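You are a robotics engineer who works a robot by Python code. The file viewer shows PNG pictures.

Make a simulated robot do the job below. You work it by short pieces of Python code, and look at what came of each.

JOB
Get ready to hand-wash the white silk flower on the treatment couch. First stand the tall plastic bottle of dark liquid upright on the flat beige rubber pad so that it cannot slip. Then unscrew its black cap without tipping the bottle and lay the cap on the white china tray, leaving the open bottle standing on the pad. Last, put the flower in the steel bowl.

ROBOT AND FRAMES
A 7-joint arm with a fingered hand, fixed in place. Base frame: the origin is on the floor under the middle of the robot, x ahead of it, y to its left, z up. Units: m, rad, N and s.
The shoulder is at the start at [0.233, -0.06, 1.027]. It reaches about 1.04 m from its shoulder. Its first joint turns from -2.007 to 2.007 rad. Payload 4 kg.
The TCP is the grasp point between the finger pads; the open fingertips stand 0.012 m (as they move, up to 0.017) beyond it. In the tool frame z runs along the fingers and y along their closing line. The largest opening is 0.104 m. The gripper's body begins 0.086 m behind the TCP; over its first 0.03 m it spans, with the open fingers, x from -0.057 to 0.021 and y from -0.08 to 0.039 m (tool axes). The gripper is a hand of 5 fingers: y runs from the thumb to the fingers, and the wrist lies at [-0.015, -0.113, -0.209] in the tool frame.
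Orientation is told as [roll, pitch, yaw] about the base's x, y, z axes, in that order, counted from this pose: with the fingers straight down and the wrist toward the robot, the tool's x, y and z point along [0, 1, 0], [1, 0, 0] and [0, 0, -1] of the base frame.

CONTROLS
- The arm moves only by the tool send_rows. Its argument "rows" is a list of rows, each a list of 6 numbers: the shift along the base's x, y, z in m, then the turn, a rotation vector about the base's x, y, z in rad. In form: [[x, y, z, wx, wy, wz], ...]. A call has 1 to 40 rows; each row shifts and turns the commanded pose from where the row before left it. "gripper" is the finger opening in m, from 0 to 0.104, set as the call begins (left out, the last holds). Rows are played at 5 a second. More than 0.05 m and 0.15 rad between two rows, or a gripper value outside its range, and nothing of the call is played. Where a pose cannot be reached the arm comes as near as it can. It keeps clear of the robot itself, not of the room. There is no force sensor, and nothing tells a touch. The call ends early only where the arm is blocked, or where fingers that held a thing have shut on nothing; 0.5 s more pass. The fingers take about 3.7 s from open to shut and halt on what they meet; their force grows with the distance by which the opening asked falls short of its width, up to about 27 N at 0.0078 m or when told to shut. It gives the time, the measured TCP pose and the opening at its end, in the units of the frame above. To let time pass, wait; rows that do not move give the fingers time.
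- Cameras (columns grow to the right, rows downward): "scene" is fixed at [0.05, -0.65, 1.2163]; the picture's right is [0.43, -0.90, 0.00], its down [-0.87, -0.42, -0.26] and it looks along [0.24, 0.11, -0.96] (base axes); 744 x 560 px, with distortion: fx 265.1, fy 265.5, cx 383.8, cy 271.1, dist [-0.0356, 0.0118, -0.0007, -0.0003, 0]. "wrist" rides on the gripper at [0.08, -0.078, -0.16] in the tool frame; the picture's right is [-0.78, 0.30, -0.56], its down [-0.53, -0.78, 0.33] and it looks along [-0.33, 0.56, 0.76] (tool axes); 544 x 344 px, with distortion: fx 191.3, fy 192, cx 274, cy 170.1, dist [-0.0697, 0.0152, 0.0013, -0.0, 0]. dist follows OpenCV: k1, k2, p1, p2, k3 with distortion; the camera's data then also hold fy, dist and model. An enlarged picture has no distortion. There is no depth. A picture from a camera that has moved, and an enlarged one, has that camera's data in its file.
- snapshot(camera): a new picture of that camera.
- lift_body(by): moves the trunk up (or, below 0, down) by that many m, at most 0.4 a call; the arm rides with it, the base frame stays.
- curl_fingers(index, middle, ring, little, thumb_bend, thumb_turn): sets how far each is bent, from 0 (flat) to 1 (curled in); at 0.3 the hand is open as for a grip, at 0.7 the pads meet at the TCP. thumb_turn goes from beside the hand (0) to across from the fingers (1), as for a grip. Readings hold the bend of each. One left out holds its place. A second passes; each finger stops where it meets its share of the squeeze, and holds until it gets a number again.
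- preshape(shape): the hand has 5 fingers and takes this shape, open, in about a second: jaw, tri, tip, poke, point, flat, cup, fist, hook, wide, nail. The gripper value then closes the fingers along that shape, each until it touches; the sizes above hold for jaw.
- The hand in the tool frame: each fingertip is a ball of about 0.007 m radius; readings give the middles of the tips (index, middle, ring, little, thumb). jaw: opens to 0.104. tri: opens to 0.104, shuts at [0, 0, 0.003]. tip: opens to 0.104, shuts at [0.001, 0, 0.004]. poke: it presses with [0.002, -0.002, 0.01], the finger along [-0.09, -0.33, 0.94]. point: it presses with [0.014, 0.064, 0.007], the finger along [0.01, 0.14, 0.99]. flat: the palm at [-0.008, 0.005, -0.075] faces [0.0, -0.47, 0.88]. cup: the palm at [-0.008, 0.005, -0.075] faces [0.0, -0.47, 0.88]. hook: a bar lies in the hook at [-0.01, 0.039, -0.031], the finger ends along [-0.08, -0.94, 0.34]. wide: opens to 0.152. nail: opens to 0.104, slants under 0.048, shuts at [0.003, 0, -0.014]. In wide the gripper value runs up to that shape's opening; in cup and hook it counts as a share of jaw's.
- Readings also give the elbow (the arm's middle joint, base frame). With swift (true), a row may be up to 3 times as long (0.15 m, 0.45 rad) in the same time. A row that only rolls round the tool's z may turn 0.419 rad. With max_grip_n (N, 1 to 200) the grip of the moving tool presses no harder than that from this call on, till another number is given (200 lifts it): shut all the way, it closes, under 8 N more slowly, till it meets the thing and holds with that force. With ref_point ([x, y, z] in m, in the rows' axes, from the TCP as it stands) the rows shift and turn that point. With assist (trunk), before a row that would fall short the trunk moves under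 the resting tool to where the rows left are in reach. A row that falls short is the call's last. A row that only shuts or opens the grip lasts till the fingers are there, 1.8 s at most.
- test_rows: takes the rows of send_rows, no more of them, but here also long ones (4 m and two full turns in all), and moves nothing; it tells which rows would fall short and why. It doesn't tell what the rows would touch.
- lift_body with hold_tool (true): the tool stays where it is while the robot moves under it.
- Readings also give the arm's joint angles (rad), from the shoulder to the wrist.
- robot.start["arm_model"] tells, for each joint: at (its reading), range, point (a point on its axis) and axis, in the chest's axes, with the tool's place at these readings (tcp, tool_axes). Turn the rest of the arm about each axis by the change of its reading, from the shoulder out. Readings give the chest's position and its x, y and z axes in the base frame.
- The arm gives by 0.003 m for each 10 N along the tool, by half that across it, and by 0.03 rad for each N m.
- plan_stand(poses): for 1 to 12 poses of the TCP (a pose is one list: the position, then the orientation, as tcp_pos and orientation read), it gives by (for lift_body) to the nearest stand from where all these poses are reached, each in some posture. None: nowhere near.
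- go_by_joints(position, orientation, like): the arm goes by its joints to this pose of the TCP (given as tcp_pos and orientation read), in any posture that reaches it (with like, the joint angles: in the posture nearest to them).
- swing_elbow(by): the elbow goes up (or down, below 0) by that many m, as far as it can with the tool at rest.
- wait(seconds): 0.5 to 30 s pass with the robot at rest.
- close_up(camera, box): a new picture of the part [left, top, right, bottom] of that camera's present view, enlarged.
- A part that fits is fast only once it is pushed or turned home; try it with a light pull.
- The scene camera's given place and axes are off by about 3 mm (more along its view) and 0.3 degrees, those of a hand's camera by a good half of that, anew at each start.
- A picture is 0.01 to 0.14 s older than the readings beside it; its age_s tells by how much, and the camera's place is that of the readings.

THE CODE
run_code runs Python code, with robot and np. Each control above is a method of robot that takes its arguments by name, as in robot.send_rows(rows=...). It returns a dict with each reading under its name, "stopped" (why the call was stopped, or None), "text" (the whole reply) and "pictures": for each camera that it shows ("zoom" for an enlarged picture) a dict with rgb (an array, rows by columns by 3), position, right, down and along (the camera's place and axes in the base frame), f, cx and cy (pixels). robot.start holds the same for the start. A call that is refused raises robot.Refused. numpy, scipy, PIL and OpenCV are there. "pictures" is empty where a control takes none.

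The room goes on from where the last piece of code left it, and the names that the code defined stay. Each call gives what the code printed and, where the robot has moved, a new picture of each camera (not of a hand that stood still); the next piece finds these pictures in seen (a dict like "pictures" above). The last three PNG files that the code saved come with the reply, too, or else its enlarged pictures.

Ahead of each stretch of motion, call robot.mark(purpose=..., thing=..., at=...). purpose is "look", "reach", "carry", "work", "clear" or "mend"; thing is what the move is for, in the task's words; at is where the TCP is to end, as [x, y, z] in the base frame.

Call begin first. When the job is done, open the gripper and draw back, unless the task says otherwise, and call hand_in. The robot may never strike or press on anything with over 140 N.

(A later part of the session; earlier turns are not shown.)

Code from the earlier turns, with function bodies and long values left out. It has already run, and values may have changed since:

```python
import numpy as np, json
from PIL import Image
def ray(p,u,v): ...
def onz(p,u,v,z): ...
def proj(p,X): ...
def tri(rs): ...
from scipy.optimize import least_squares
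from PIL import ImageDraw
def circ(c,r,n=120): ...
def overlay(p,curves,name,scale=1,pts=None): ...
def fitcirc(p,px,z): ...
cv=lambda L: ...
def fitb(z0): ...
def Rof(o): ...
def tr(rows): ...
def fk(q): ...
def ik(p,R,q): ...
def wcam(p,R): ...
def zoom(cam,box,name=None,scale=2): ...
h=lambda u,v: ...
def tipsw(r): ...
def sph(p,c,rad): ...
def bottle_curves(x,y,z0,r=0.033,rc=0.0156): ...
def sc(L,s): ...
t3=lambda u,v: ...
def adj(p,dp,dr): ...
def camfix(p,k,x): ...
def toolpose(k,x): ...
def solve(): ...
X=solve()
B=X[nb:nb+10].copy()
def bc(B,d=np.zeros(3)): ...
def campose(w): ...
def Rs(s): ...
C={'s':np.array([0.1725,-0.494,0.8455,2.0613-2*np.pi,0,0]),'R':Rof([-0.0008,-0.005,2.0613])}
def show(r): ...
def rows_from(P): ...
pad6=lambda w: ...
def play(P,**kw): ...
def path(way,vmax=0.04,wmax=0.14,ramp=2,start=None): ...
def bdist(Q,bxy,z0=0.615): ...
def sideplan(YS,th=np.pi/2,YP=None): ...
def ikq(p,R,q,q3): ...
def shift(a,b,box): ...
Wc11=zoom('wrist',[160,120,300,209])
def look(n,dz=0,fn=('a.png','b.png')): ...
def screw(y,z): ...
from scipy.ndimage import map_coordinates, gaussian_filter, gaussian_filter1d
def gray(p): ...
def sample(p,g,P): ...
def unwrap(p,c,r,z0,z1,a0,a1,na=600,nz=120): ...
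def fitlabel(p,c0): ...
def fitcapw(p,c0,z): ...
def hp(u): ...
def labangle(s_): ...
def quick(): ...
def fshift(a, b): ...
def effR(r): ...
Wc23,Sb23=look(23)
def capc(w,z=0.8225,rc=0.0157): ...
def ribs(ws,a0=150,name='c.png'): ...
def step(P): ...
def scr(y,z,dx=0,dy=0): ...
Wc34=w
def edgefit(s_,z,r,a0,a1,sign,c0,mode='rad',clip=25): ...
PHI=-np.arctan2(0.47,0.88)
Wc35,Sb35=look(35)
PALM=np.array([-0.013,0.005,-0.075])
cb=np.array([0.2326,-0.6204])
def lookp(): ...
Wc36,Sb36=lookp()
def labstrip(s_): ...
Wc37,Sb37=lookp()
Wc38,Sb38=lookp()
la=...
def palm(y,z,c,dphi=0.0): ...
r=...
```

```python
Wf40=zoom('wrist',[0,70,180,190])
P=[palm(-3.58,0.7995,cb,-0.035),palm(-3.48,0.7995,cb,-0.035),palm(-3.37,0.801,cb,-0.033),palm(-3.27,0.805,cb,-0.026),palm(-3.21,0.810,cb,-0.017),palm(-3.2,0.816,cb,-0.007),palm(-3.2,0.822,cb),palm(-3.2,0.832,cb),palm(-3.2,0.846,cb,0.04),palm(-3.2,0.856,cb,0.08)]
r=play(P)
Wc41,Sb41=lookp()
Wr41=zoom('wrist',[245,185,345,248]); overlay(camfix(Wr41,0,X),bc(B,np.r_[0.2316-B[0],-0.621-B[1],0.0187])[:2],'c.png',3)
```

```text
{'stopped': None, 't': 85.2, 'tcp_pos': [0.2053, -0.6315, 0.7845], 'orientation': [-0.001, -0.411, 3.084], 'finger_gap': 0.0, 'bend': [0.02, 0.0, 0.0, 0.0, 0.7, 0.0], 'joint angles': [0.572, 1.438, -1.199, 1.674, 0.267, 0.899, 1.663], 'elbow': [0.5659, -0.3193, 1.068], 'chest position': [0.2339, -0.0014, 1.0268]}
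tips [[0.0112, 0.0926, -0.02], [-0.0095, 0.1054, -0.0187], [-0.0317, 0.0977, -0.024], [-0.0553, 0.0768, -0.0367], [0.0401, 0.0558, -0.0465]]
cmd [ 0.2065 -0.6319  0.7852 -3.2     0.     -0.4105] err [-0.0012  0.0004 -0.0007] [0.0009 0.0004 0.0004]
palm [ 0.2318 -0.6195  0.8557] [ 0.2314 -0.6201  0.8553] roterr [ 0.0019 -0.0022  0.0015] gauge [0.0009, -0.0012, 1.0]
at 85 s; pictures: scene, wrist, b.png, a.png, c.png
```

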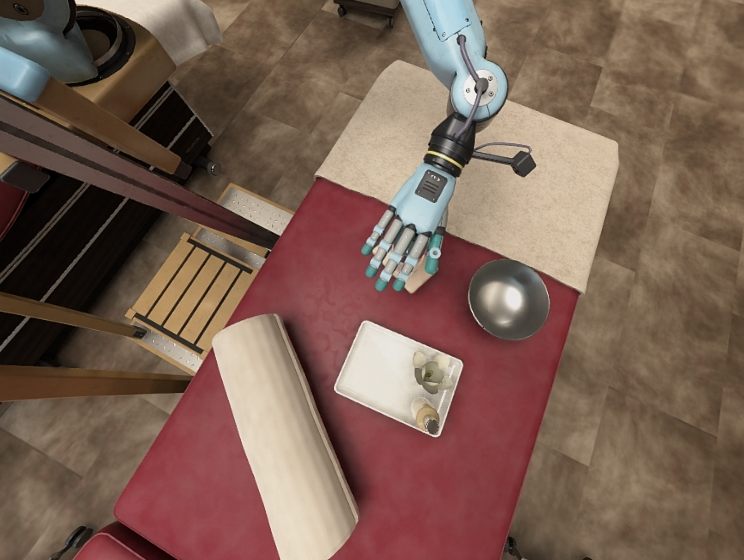

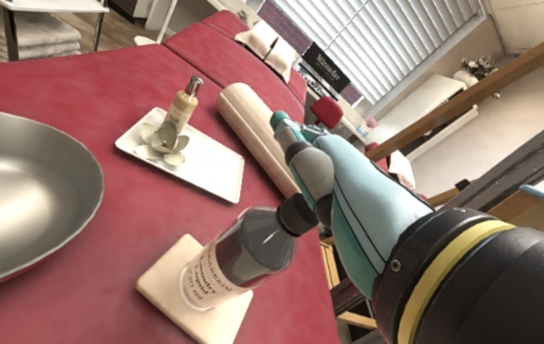

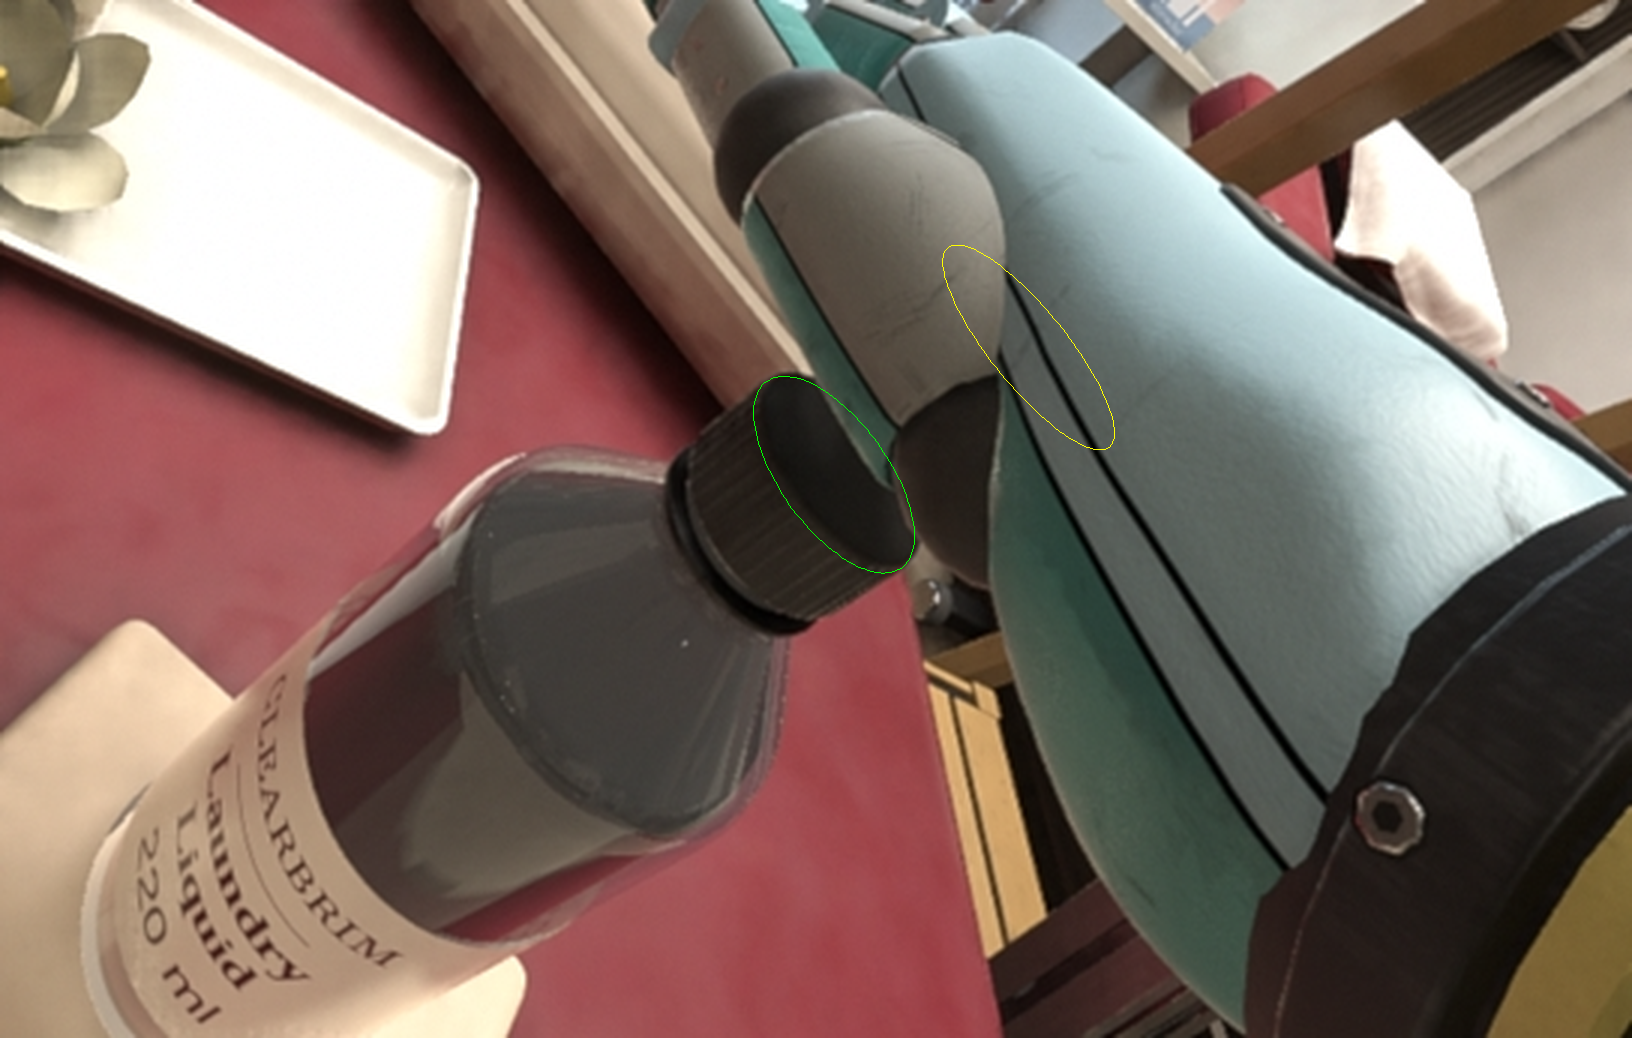

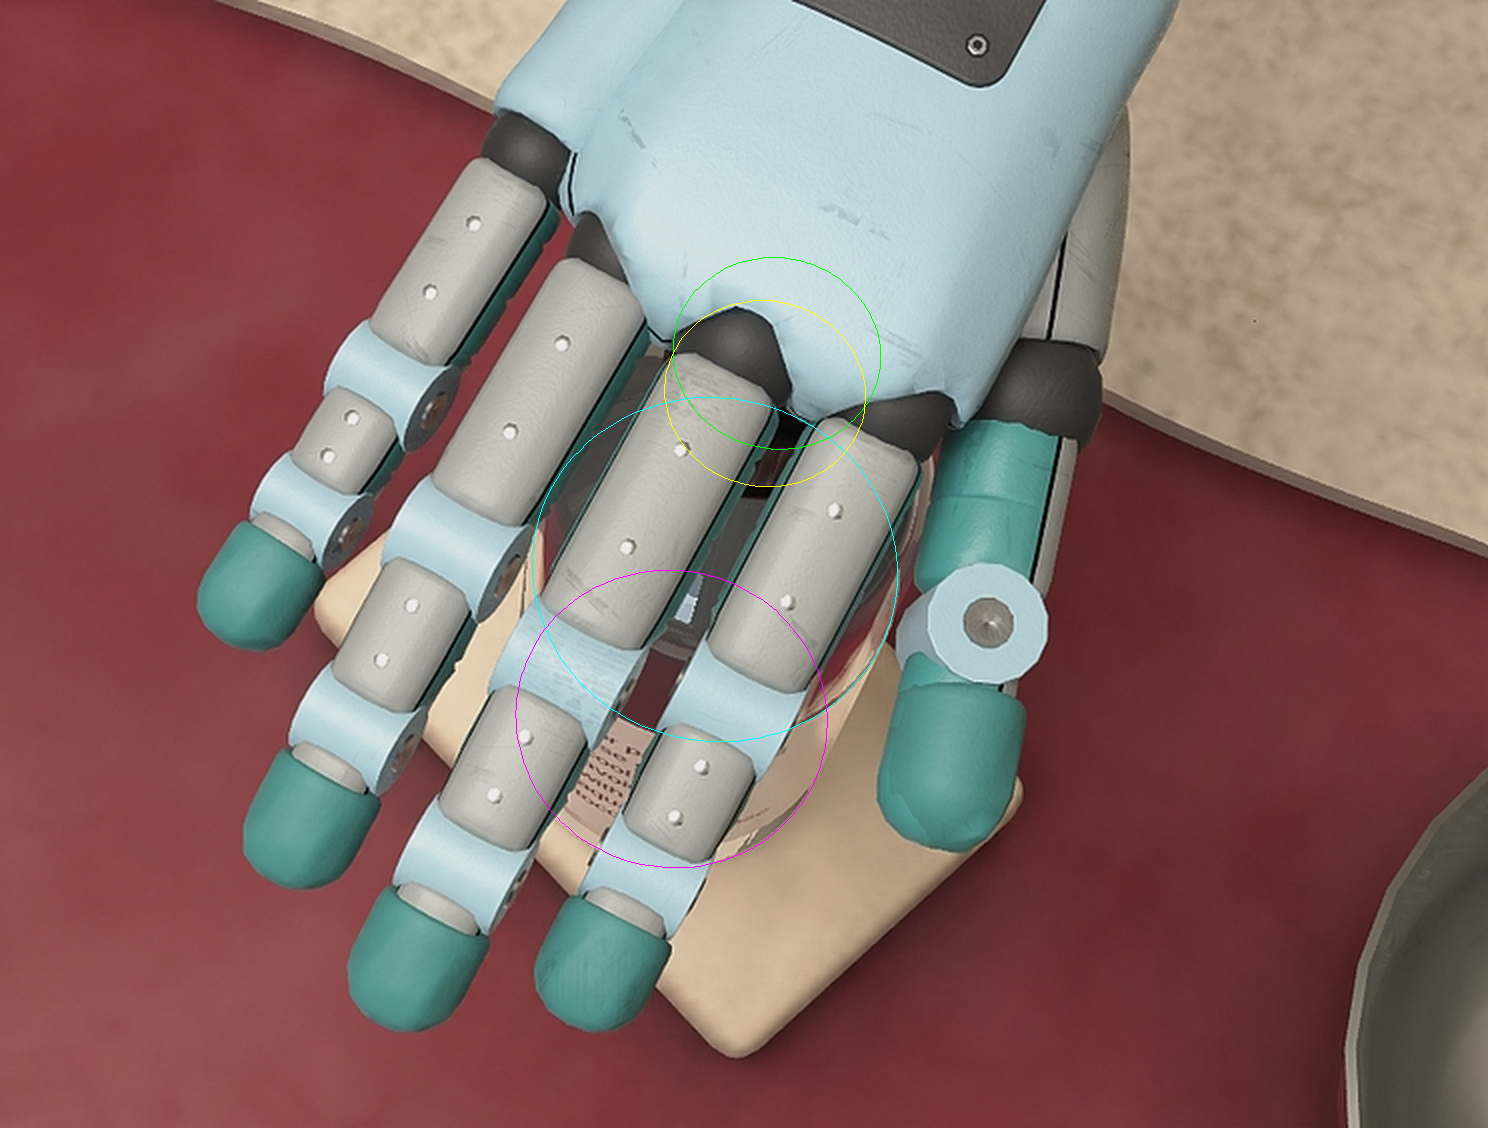

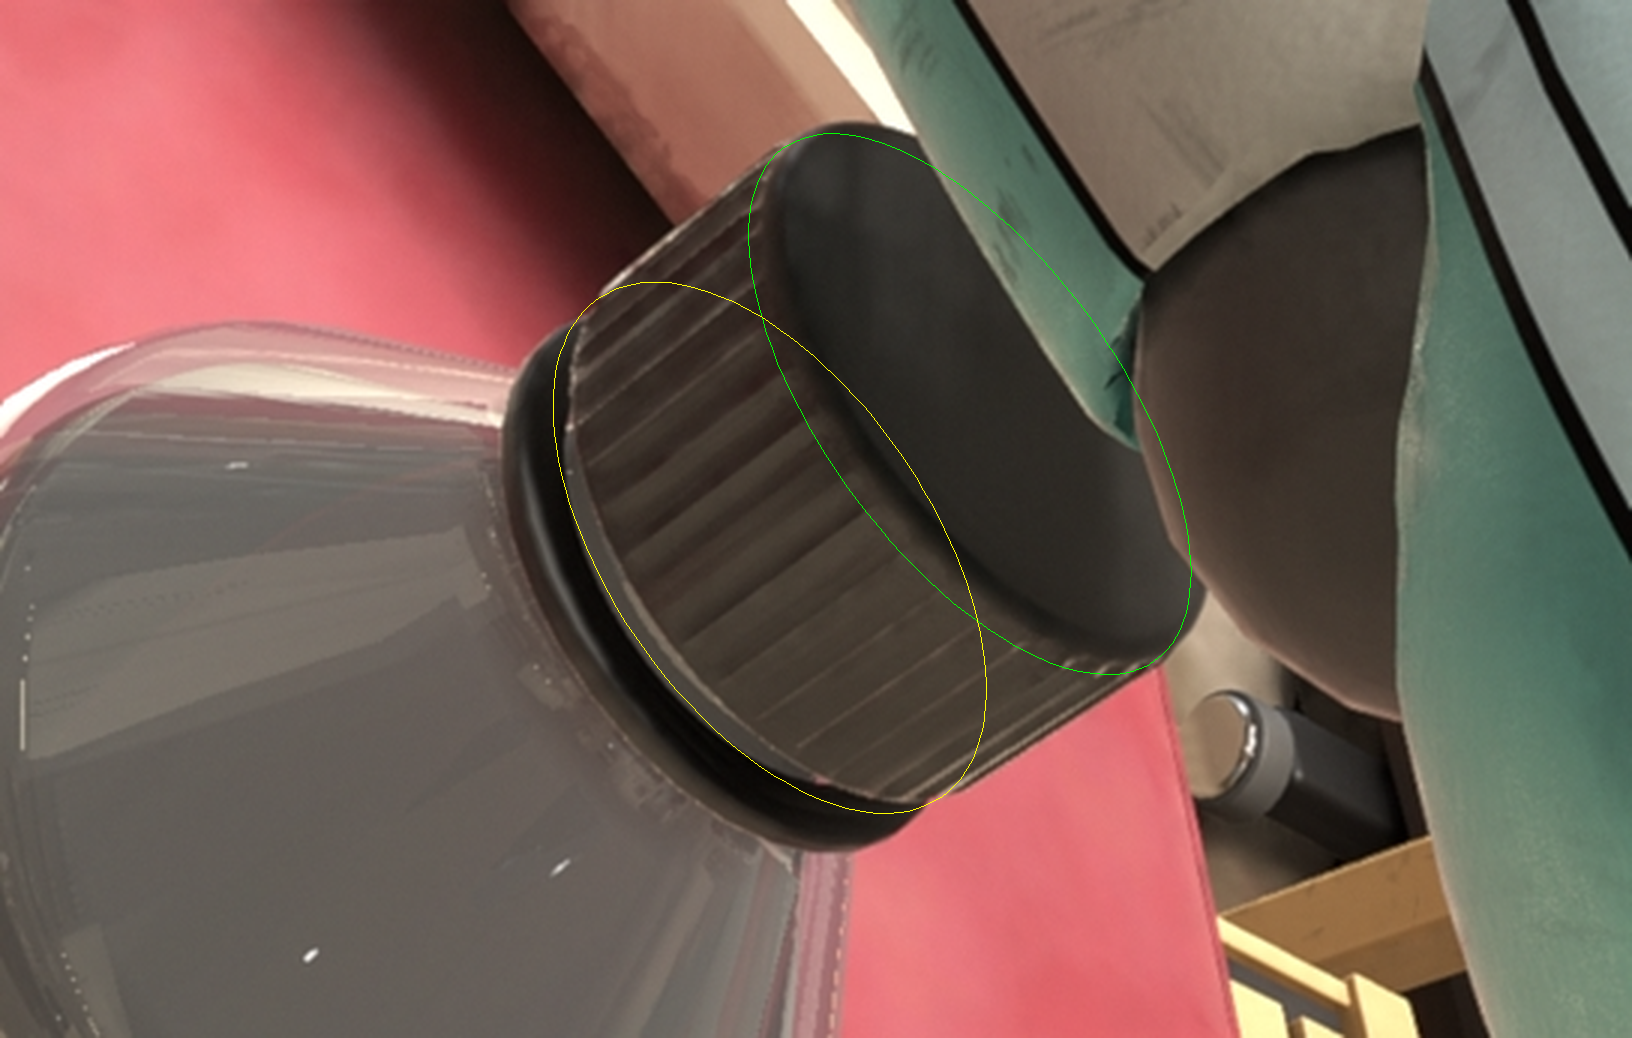

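```python
def norm(u):
    u=u-gaussian_filter(u,(0,45)); return np.clip(128+u/np.std(u[40:90,350:1000])*35,0,255)
ims=[]
for w in [Wc34,Wc35]:
    p,c=capc(w); print(c); ims.append(unwrap(p,c,0.0157,0.798,0.826,np.radians(190),np.radians(360),1360,168))
p=camfix(Wr41,0,X); ims.append(unwrap(p,[0.2316,-0.621],0.0157,0.799,0.827,np.radians(190),np.radians(360),1360,168))
p=camfix(Wc11,0,X)
def sidefit(p,px,c0):
    def res(a): return [np.linalg.norm(onz(p,u,v,a[2])[:2]-a[:2])-0.0157 for u,v in px]+list((a-c0)*0.05)
    return least_squares(res,c0,x_scale=1e-3).x
c11=sidefit(p,sc([(580,657),(640,640),(700,600),(785,540),(850,455),(893,370),(896,330)],3),np.array([0.2405,-0.620,0.807])); print(c11)
ims.append(unwrap(p,c11,0.0157,c11[2]-0.009,c11[2]+0.019,np.radians(-60),np.radians(110),1360,168))
im=Image.fromarray(np.concatenate([np.clip(u*3,0,255) for u in ims]+[norm(u) for u in ims[:3]]).astype(np.uint8)).convert('RGB'); d_=ImageDraw.Draw(im)
for a in range(190,360,10): d_.text(((a-190)*8,0),str(a),fill='red')
im.save('a.png')
```

```text
[ 0.2337 -0.6207]
[ 0.2314 -0.6218]
[ 0.2392 -0.6202  0.8076]
at 85 s; pictures: a.png
```

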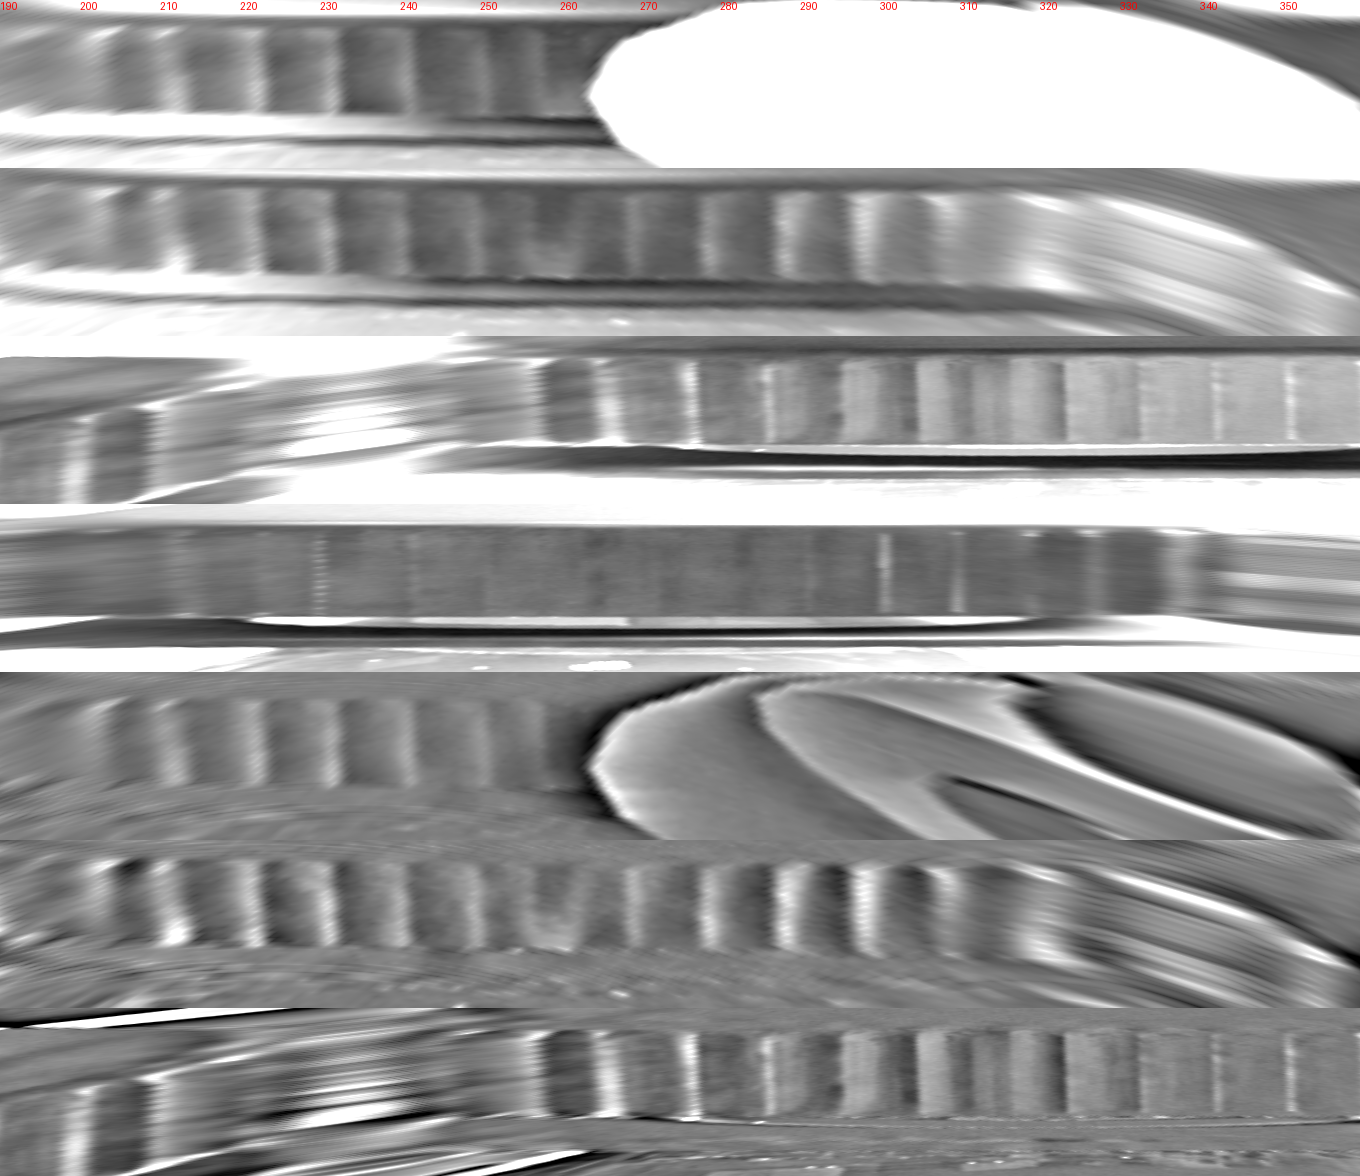

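```python
robot.mark(purpose='reach',thing='black cap (loosened)',at=[0.232,-0.621,0.82])
r=play(path([[0.2328,-0.6208,0.842,-4.85,0,0]],vmax=0.02,wmax=0.145,ramp=1))
r=robot.preshape(shape='tri'); show(r)
dP=np.r_[0.2316-B[0],-0.621-B[1],0.0187]
Wc42,Sb42=look(42); print(labangle(Sb42)); ribs([Wc42],150)
```

```text
{'stopped': None, 't': 88.3, 'tcp_pos': [0.2321, -0.6209, 0.8414], 'orientation': [0.003, -0.002, 1.433], 'finger_gap': 0.0, 'bend': [0.02, 0.0, 0.0, 0.0, 0.7, 0.0], 'joint angles': [0.988, 1.279, -1.218, 1.351, 0.874, 1.869, 2.608], 'elbow': [0.4272, -0.4249, 1.1382], 'chest position': [0.2337, -0.0016, 1.027]}
tips [[0.0112, 0.0926, -0.02], [-0.0095, 0.1054, -0.0187], [-0.0317, 0.0977, -0.024], [-0.0549, 0.0771, -0.0381], [0.0401, 0.0558, -0.0465]]
cmd [ 0.2328 -0.6208  0.842  -4.85    0.     -0.    ] err [-0.0007 -0.0001 -0.0006] [ 0.0024  0.0027 -0.0002]
{'stopped': None, 't': 89.2, 'tcp_pos': [0.2318, -0.6211, 0.8414], 'orientation': [-0.001, -0.002, 1.436], 'finger_gap': 0.0983, 'bend': [0.29, 0.29, 0.92, 0.92, 0.32, 0.89], 'joint angles': [0.99, 1.279, -1.218, 1.349, 0.874, 1.871, 2.606], 'elbow': [0.4286, -0.4258, 1.1374], 'chest position': [0.2337, -0.0017, 1.027]}
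tips [[0.0092, 0.0604, 0.0014], [-0.0087, 0.0606, 0.0052], [-0.0247, -0.0066, -0.0502], [-0.0385, -0.0078, -0.0551], [0.0111, -0.051, 0.0041]]
cmd [ 0.2328 -0.6208  0.842  -4.85    0.     -0.    ] err [-0.001  -0.0003 -0.0006] [ 0.0018 -0.0013  0.0028]
campose (array([ 0.2313, -0.621 ,  0.8426]), array([-0.002 ,  0.0008,  1.4332]))
(array([ 0.2311, -0.6208]), 2.875, 0.9379040598869324)
cap [ 0.2315 -0.621 ] [-0.0002  0.0001  0.0201]
at 89 s; pictures: scene, wrist, b.png, a.png, c.png
```

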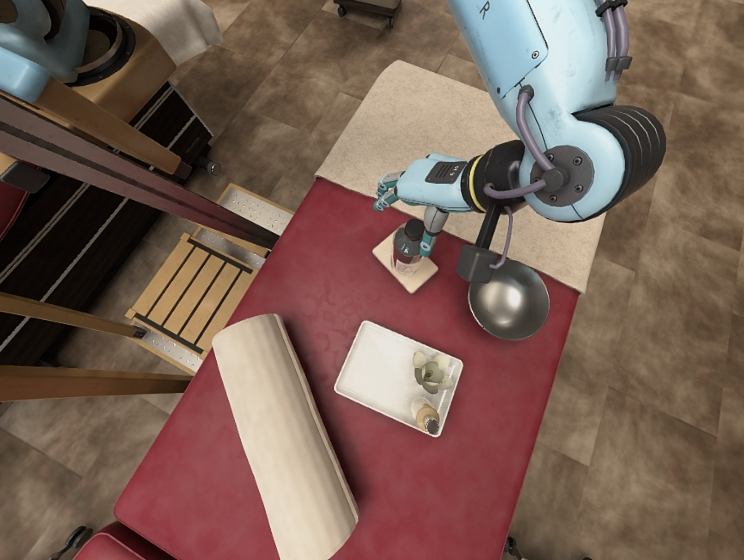

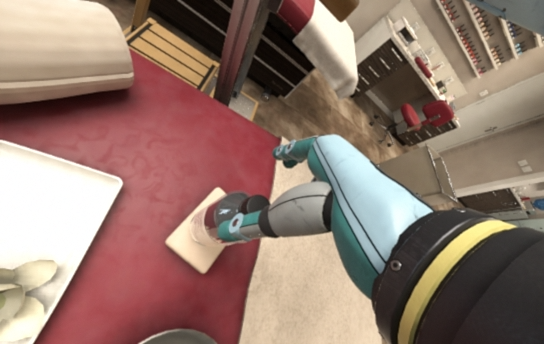

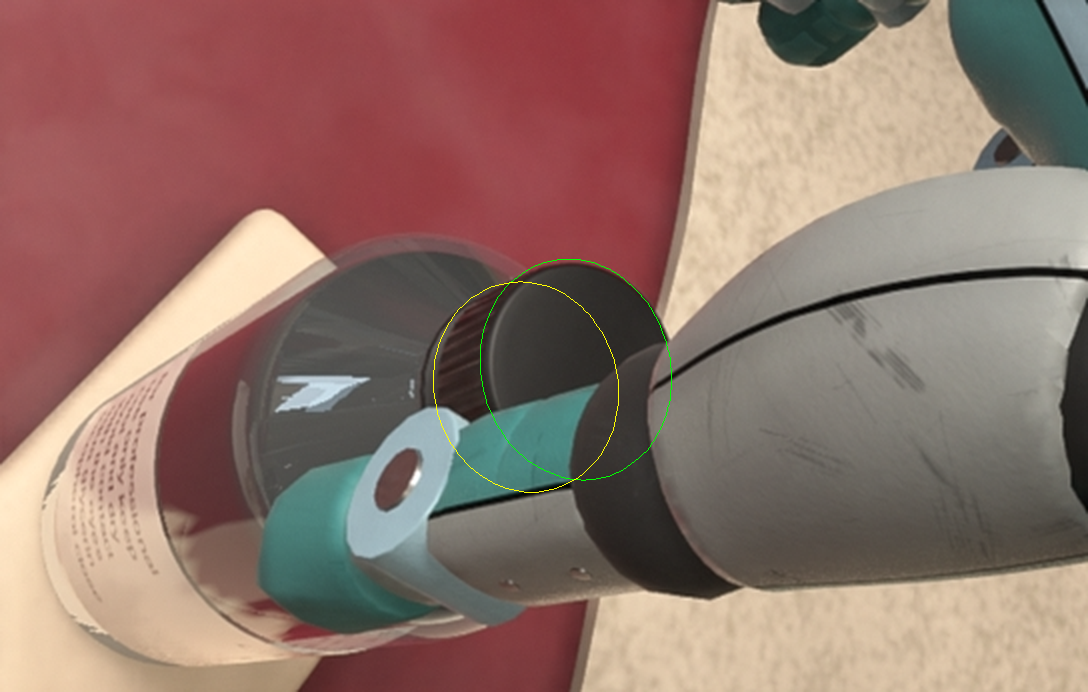

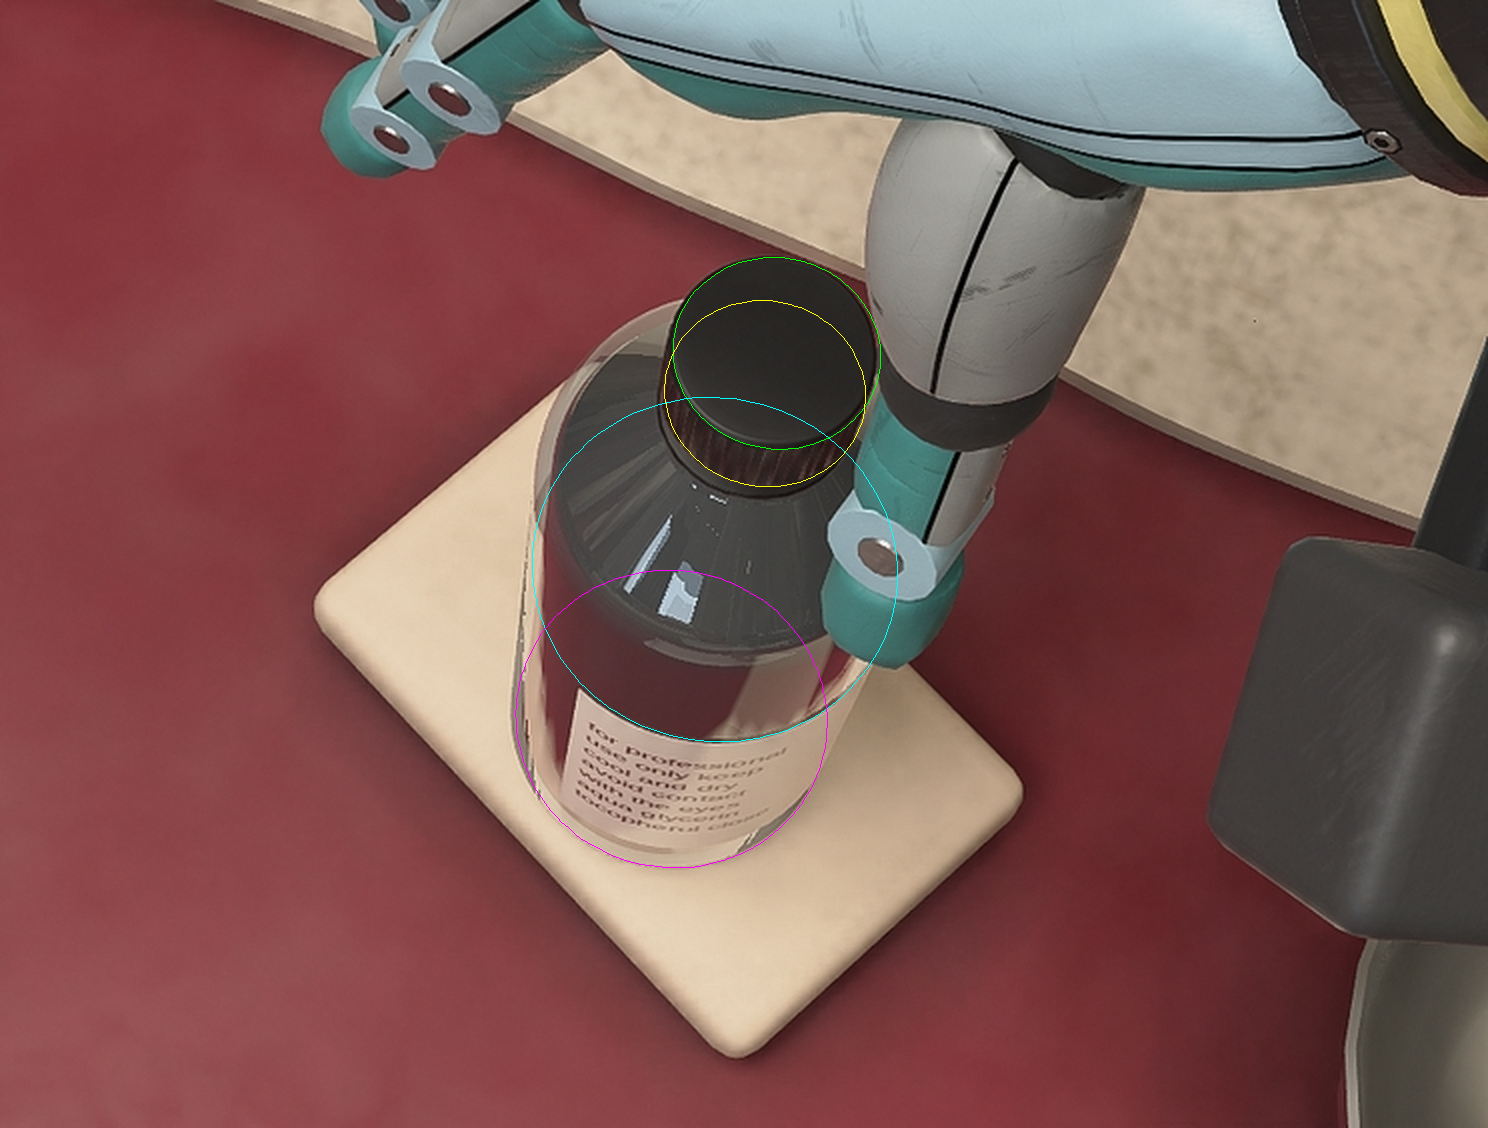

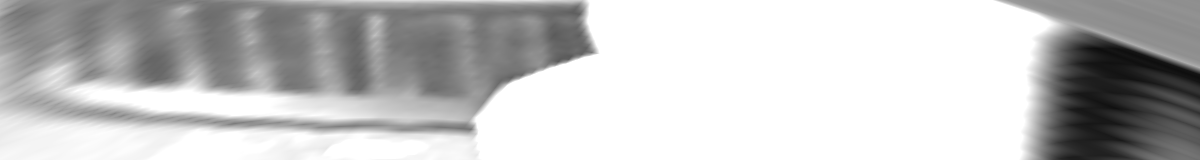

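```python
REF=labstrip(Sb42)[1]
r=play(path([[0.2326,-0.6208,0.8205,-4.85,0]],vmax=0.005,ramp=2),gripper=0.042)
r=play([C['s']],gripper=0.0,max_grip_n=12); r43=r
Wc43,Sb43=look(43); print(labangle(Sb43),effR(r)); Wc31=Wc43
p,c=capc(Wc43); cp=campose(Wc43); print(Rof(cp[1]).T@(np.r_[c,0.8225]-cp[0]))
robot.mark(purpose='work',thing='black cap (unscrew)',at=[0.232,-0.621,0.822])
ct=np.array([0.0008,-0.0003,0]); AX=C['s'][:3]+C['R']@ct
if 0.018<r['finger_gap']<0.03:
    ys=-4.85+np.cumsum([0,0.03,0.09,0.14]+[0.145]*7+[0.09,0.04]); zs=[0.819,0.8175]+[0.817]*11
    r,w,s_,la=step([screw(y_,z) for y_,z in zip(ys,zs)]); Wc44=w; Sb44=s_
    ribs([Wc43,Wc44],170)
```

```text
{'stopped': None, 't': 91.0, 'tcp_pos': [0.2318, -0.6212, 0.8203], 'orientation': [-0.003, -0.002, 1.436], 'finger_gap': 0.0412, 'bend': [0.54, 0.54, 0.95, 0.96, 0.54, 1.0], 'joint angles': [0.993, 1.304, -1.197, 1.354, 0.892, 1.841, 2.608], 'elbow': [0.4274, -0.4246, 1.1232], 'chest position': [0.2337, -0.0017, 1.027]}
tips [[0.008, 0.028, 0.0042], [-0.0091, 0.0276, 0.0036], [-0.0254, -0.0072, -0.0551], [-0.0362, -0.0077, -0.062], [0.0002, -0.028, 0.0033]]
cmd [ 0.2326 -0.6208  0.8205 -4.85    0.      0.    ] err [-0.0008 -0.0004 -0.0002] [ 0.0016 -0.0032  0.0028]
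{'stopped': None, 't': 92.9, 'tcp_pos': [0.232, -0.6213, 0.8202], 'orientation': [-0.001, -0.002, 1.436], 'finger_gap': 0.0248, 'bend': [0.62, 0.62, 0.98, 1.0, 0.59, 1.0], 'joint angles': [0.993, 1.304, -1.197, 1.353, 0.892, 1.843, 2.609], 'elbow': [0.4274, -0.4246, 1.1232], 'chest position': [0.2337, -0.0017, 1.027]}
tips [[0.0084, 0.0175, 0.0045], [-0.0089, 0.017, 0.0032], [-0.0243, -0.0089, -0.0606], [-0.0358, -0.0078, -0.0664], [0.0004, -0.0221, 0.0027]]
cmd [ 0.2326 -0.6208  0.8205 -4.85    0.      0.    ] err [-0.0006 -0.0005 -0.0003] [ 0.0018 -0.0013  0.0028]
campose (array([ 0.2315, -0.6205,  0.819 ]), array([-0.0005, -0.0006,  1.4342]))
(array([ 0.2311, -0.6208]), 0.0, 0.995319128036499) [ 0.0003 -0.0009  0.0132]
[-0.0001 -0.0015 -0.0035]
{'stopped': None, 't': 95.9, 'tcp_pos': [0.2296, -0.6215, 0.8191], 'orientation': [-0.002, 0.001, 2.833], 'finger_gap': 0.0255, 'bend': [0.62, 0.63, 1.0, 1.0, 0.59, 1.0], 'joint angles': [0.668, 1.208, -1.19, 1.696, 0.518, 1.051, 1.553], 'elbow': [0.525, -0.3372, 1.1647], 'chest position': [0.2338, -0.0013, 1.0267]}
tips [[0.0075, 0.0173, 0.004], [-0.0098, 0.016, 0.0027], [-0.0254, -0.0046, -0.0652], [-0.0368, -0.0051, -0.0707], [0.0004, -0.0221, 0.0027]]
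cmd [ 0.2317 -0.6201  0.817  -3.445   0.      0.    ] err [-0.0021 -0.0014  0.0021] [ 0.0016 -0.0016 -0.0052]
campose (array([ 0.2301, -0.6195,  0.8195]), array([-0.0013,  0.0008,  2.8324]))
   label (array([ 0.2308, -0.6205]), 2.25, 0.9493247270584106) cap in tool [-0.0012 -0.0007 -0.003 ] [(-24.5, 2.75, 0.23), (2.25, 2.25, 0.8), (-0.25, -0.25, 0.84)]
cap [ 0.2314 -0.622 ] [-0.0001 -0.0015 -0.0035]
cap [ 0.2311 -0.6186] [-0.0012 -0.0007 -0.003 ]
at 96 s; pictures: scene, wrist, b.png, a.png, c.png
```

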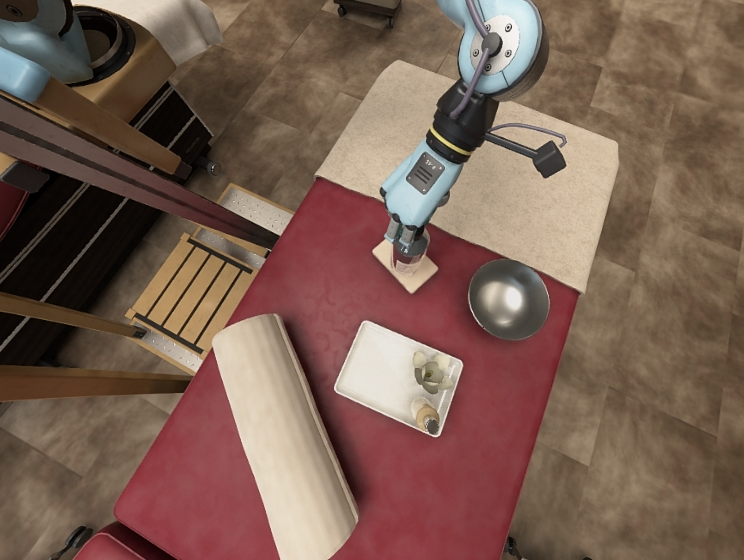

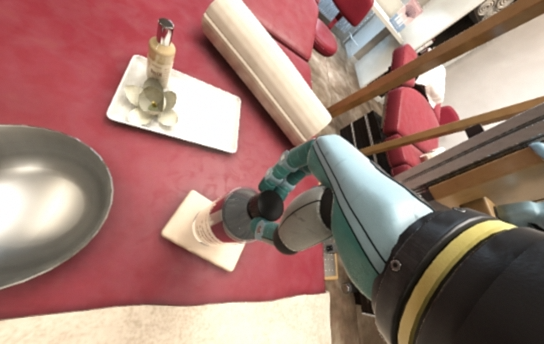

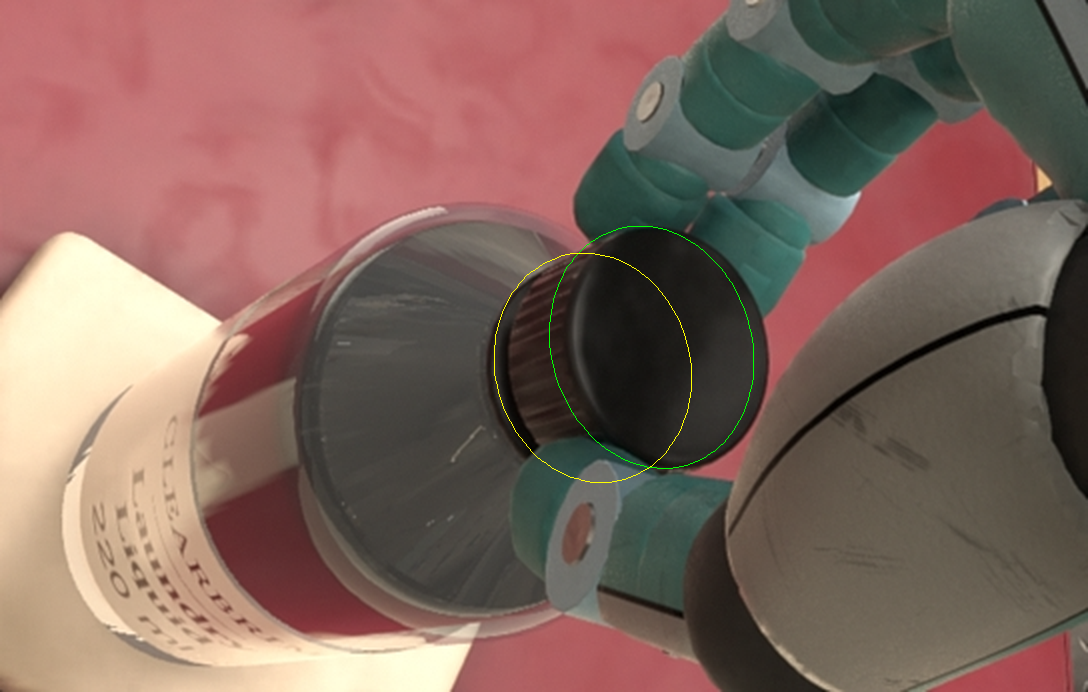

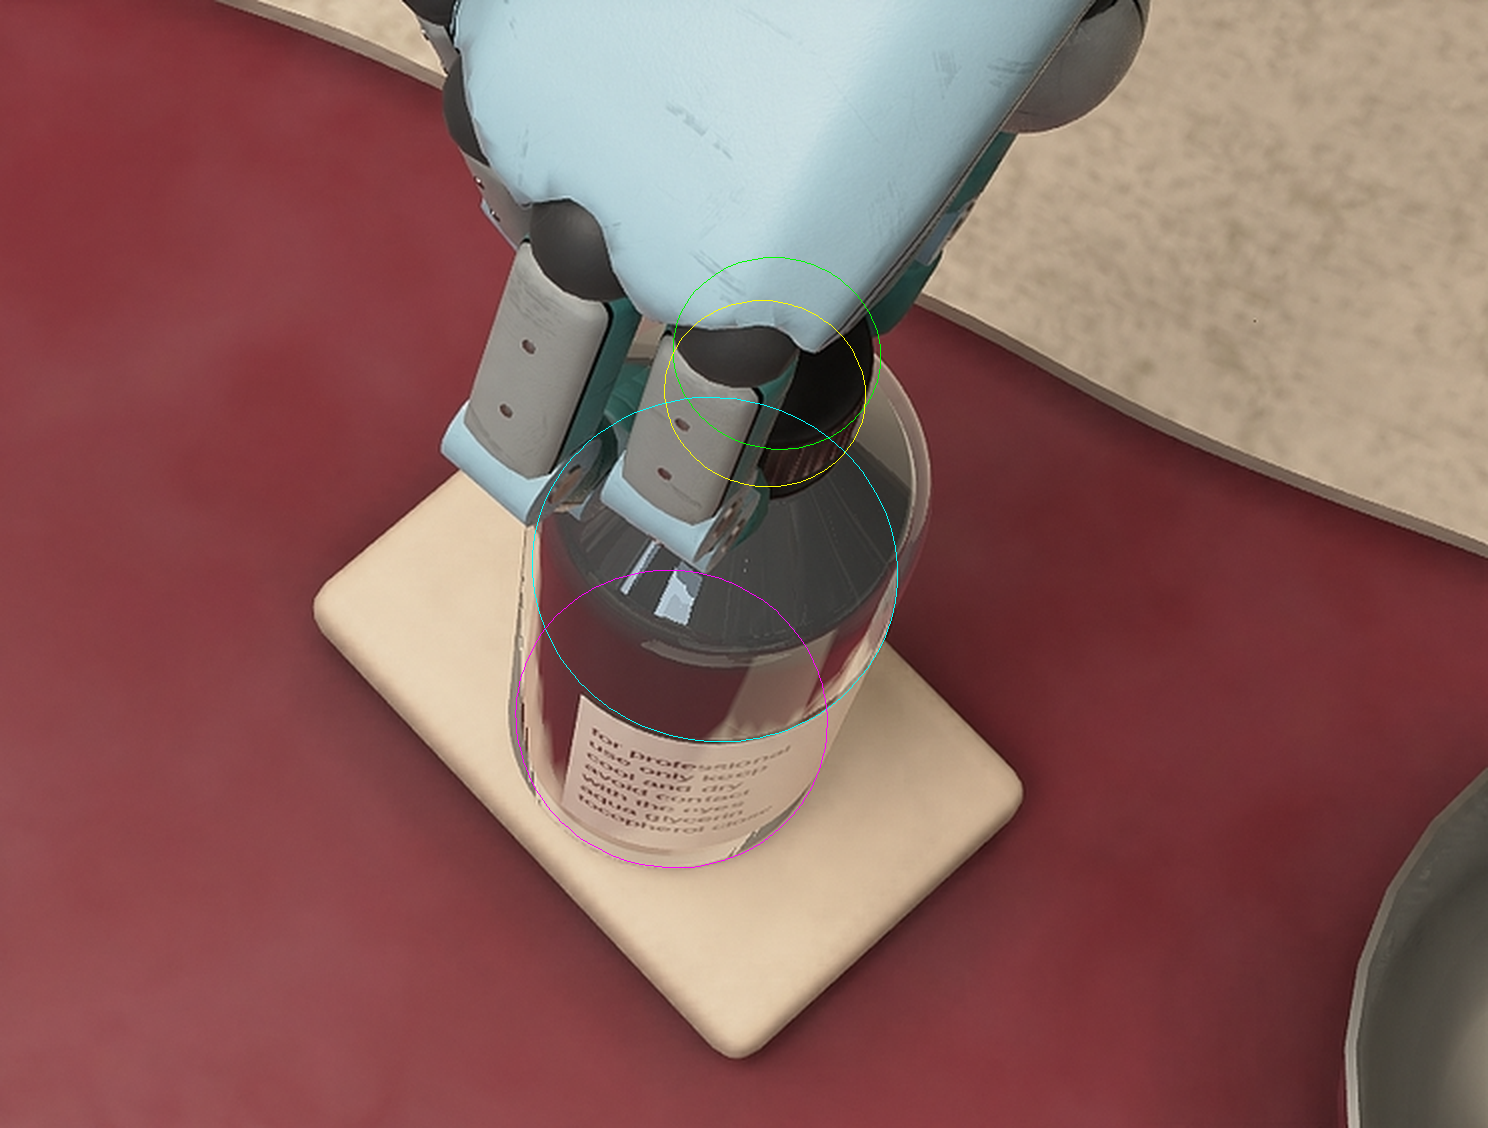

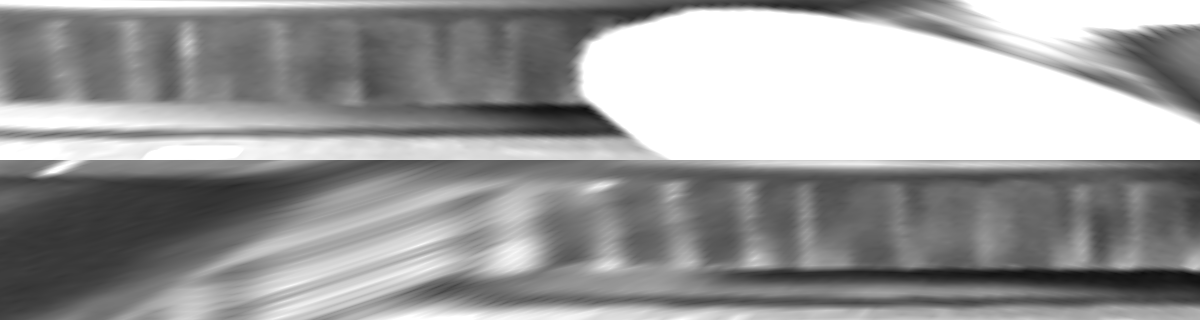

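```python
Wf44=zoom('wrist',[95,65,205,135]); Wbowl44=zoom('wrist',[0,115,280,292])
ct=np.array([0.0,-0.001,0]); AX=np.array([0.2323,-0.6204,0])
def turnrows(y1,z1,w=0.14):
    y0,z0=C['s'][3],C['s'][2]; n=int(np.ceil((y1-y0)/w))+2
    k=np.array([min(1,(i+1)/2.5,(n-i)/2.5) for i in range(n)]); f=np.cumsum(k)/k.sum()
    off=C['s'][:2]-screw(y0,z0)[:2]; P=[screw(y0+(y1-y0)*a,z0+(z1-z0)*a) for a in f]
    for i,s in enumerate(P): s[:2]+=off*max(0,1-(i+1)/5)
    return P
def gapstrip(ws,name='c.png'):
    ims=[]
    for w in ws:
        im=(255*(w['rgb'][110:250,215:400]/255.)**0.55).astype(np.uint8); ims.append(np.array(Image.fromarray(im).resize((555,420),Image.LANCZOS)))
    while len(ims)%2: ims.append(ims[-1]*0)
    Image.fromarray(np.concatenate([np.concatenate(ims[i:i+2],1) for i in range(0,len(ims),2)])).save(name)
P=turnrows(-1.2,0.8192); t=tr(rows_from(P)); print(len(P),t)
if t.startswith('every'):
    r,w,s_,la=step(P); Wc45=w; gapstrip([Wc23,Wc43,Wc44,Wc45]); print(r['text'])
```

```text
19 every row is in reach
fingertips at the last pose, as now bent (base frame): [[0.245, -0.634, 0.814], [0.228, -0.64, 0.815], [0.206, -0.626, 0.883], [0.195, -0.629, 0.888], [0.223, -0.601, 0.815]]
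{'stopped': None, 't': 100.2, 'tcp_pos': [0.2309, -0.623, 0.8211], 'orientation': [-0.005, 0.0, -1.205], 'finger_gap': 0.0246, 'bend': [0.62, 0.63, 1.0, 1.0, 0.59, 1.0], 'joint angles': [1.855, 0.602, 0.195, 2.117, -0.935, -0.237, 0.459], 'elbow': [0.164, -0.3219, 1.3531], 'chest position': [0.2336, -0.0012, 1.0264]}
tips [[0.0075, 0.0173, 0.004], [-0.0078, 0.0165, 0.004], [-0.0254, -0.0046, -0.0652], [-0.0368, -0.0051, -0.0707], [0.0004, -0.0221, 0.0027]]
cmd [ 0.2327 -0.6213  0.8192 -1.2     0.      0.    ] err [-0.0018 -0.0017  0.0019] [-0.0018  0.0047 -0.005 ]
campose (array([ 0.2305, -0.6213,  0.8212]), array([-0.0044,  0.0014, -1.2082]))
   label (array([ 0.2309, -0.6196]), 6.5, 0.9369938969612122) cap in tool [-0.0019  0.0003 -0.0012] [(-1.75, 5.25, 0.52), (-1.25, 1.25, 0.64), (0.25, 1.0, 0.6)]
t: 100.2
tcp_pos: [0.2309, -0.623, 0.8211]
orientation: [-0.005, 0.0, -1.205]
finger_gap: 0.0246
shape: tri
bend: [0.62, 0.63, 1.0, 1.0, 0.59, 1.0]
fingertips: [[0.0075, 0.0173, 0.004], [-0.0078, 0.0165, 0.004], [-0.0254, -0.0046, -0.0652], [-0.0368, -0.0051, -0.0707], [0.0004, -0.0221, 0.0027]]
joint angles: [1.855, 0.602, 0.195, 2.117, -0.935, -0.237, 0.459]
elbow: [0.164, -0.3219, 1.3531]
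joints allow a turn about the tool's z of: [4.189, 0.0]
trunk travel left (down, up): [-0.561, 0.349]
chest position: [0.2336, -0.0012, 1.0264]
chest axes: [[1.0, 0.0001, -0.0004], [-0.0001, 1.0, 0.001], [0.0004, -0.001, 1.0]]
at 100 s; pictures: scene, wrist, b.png, a.png, c.png
```

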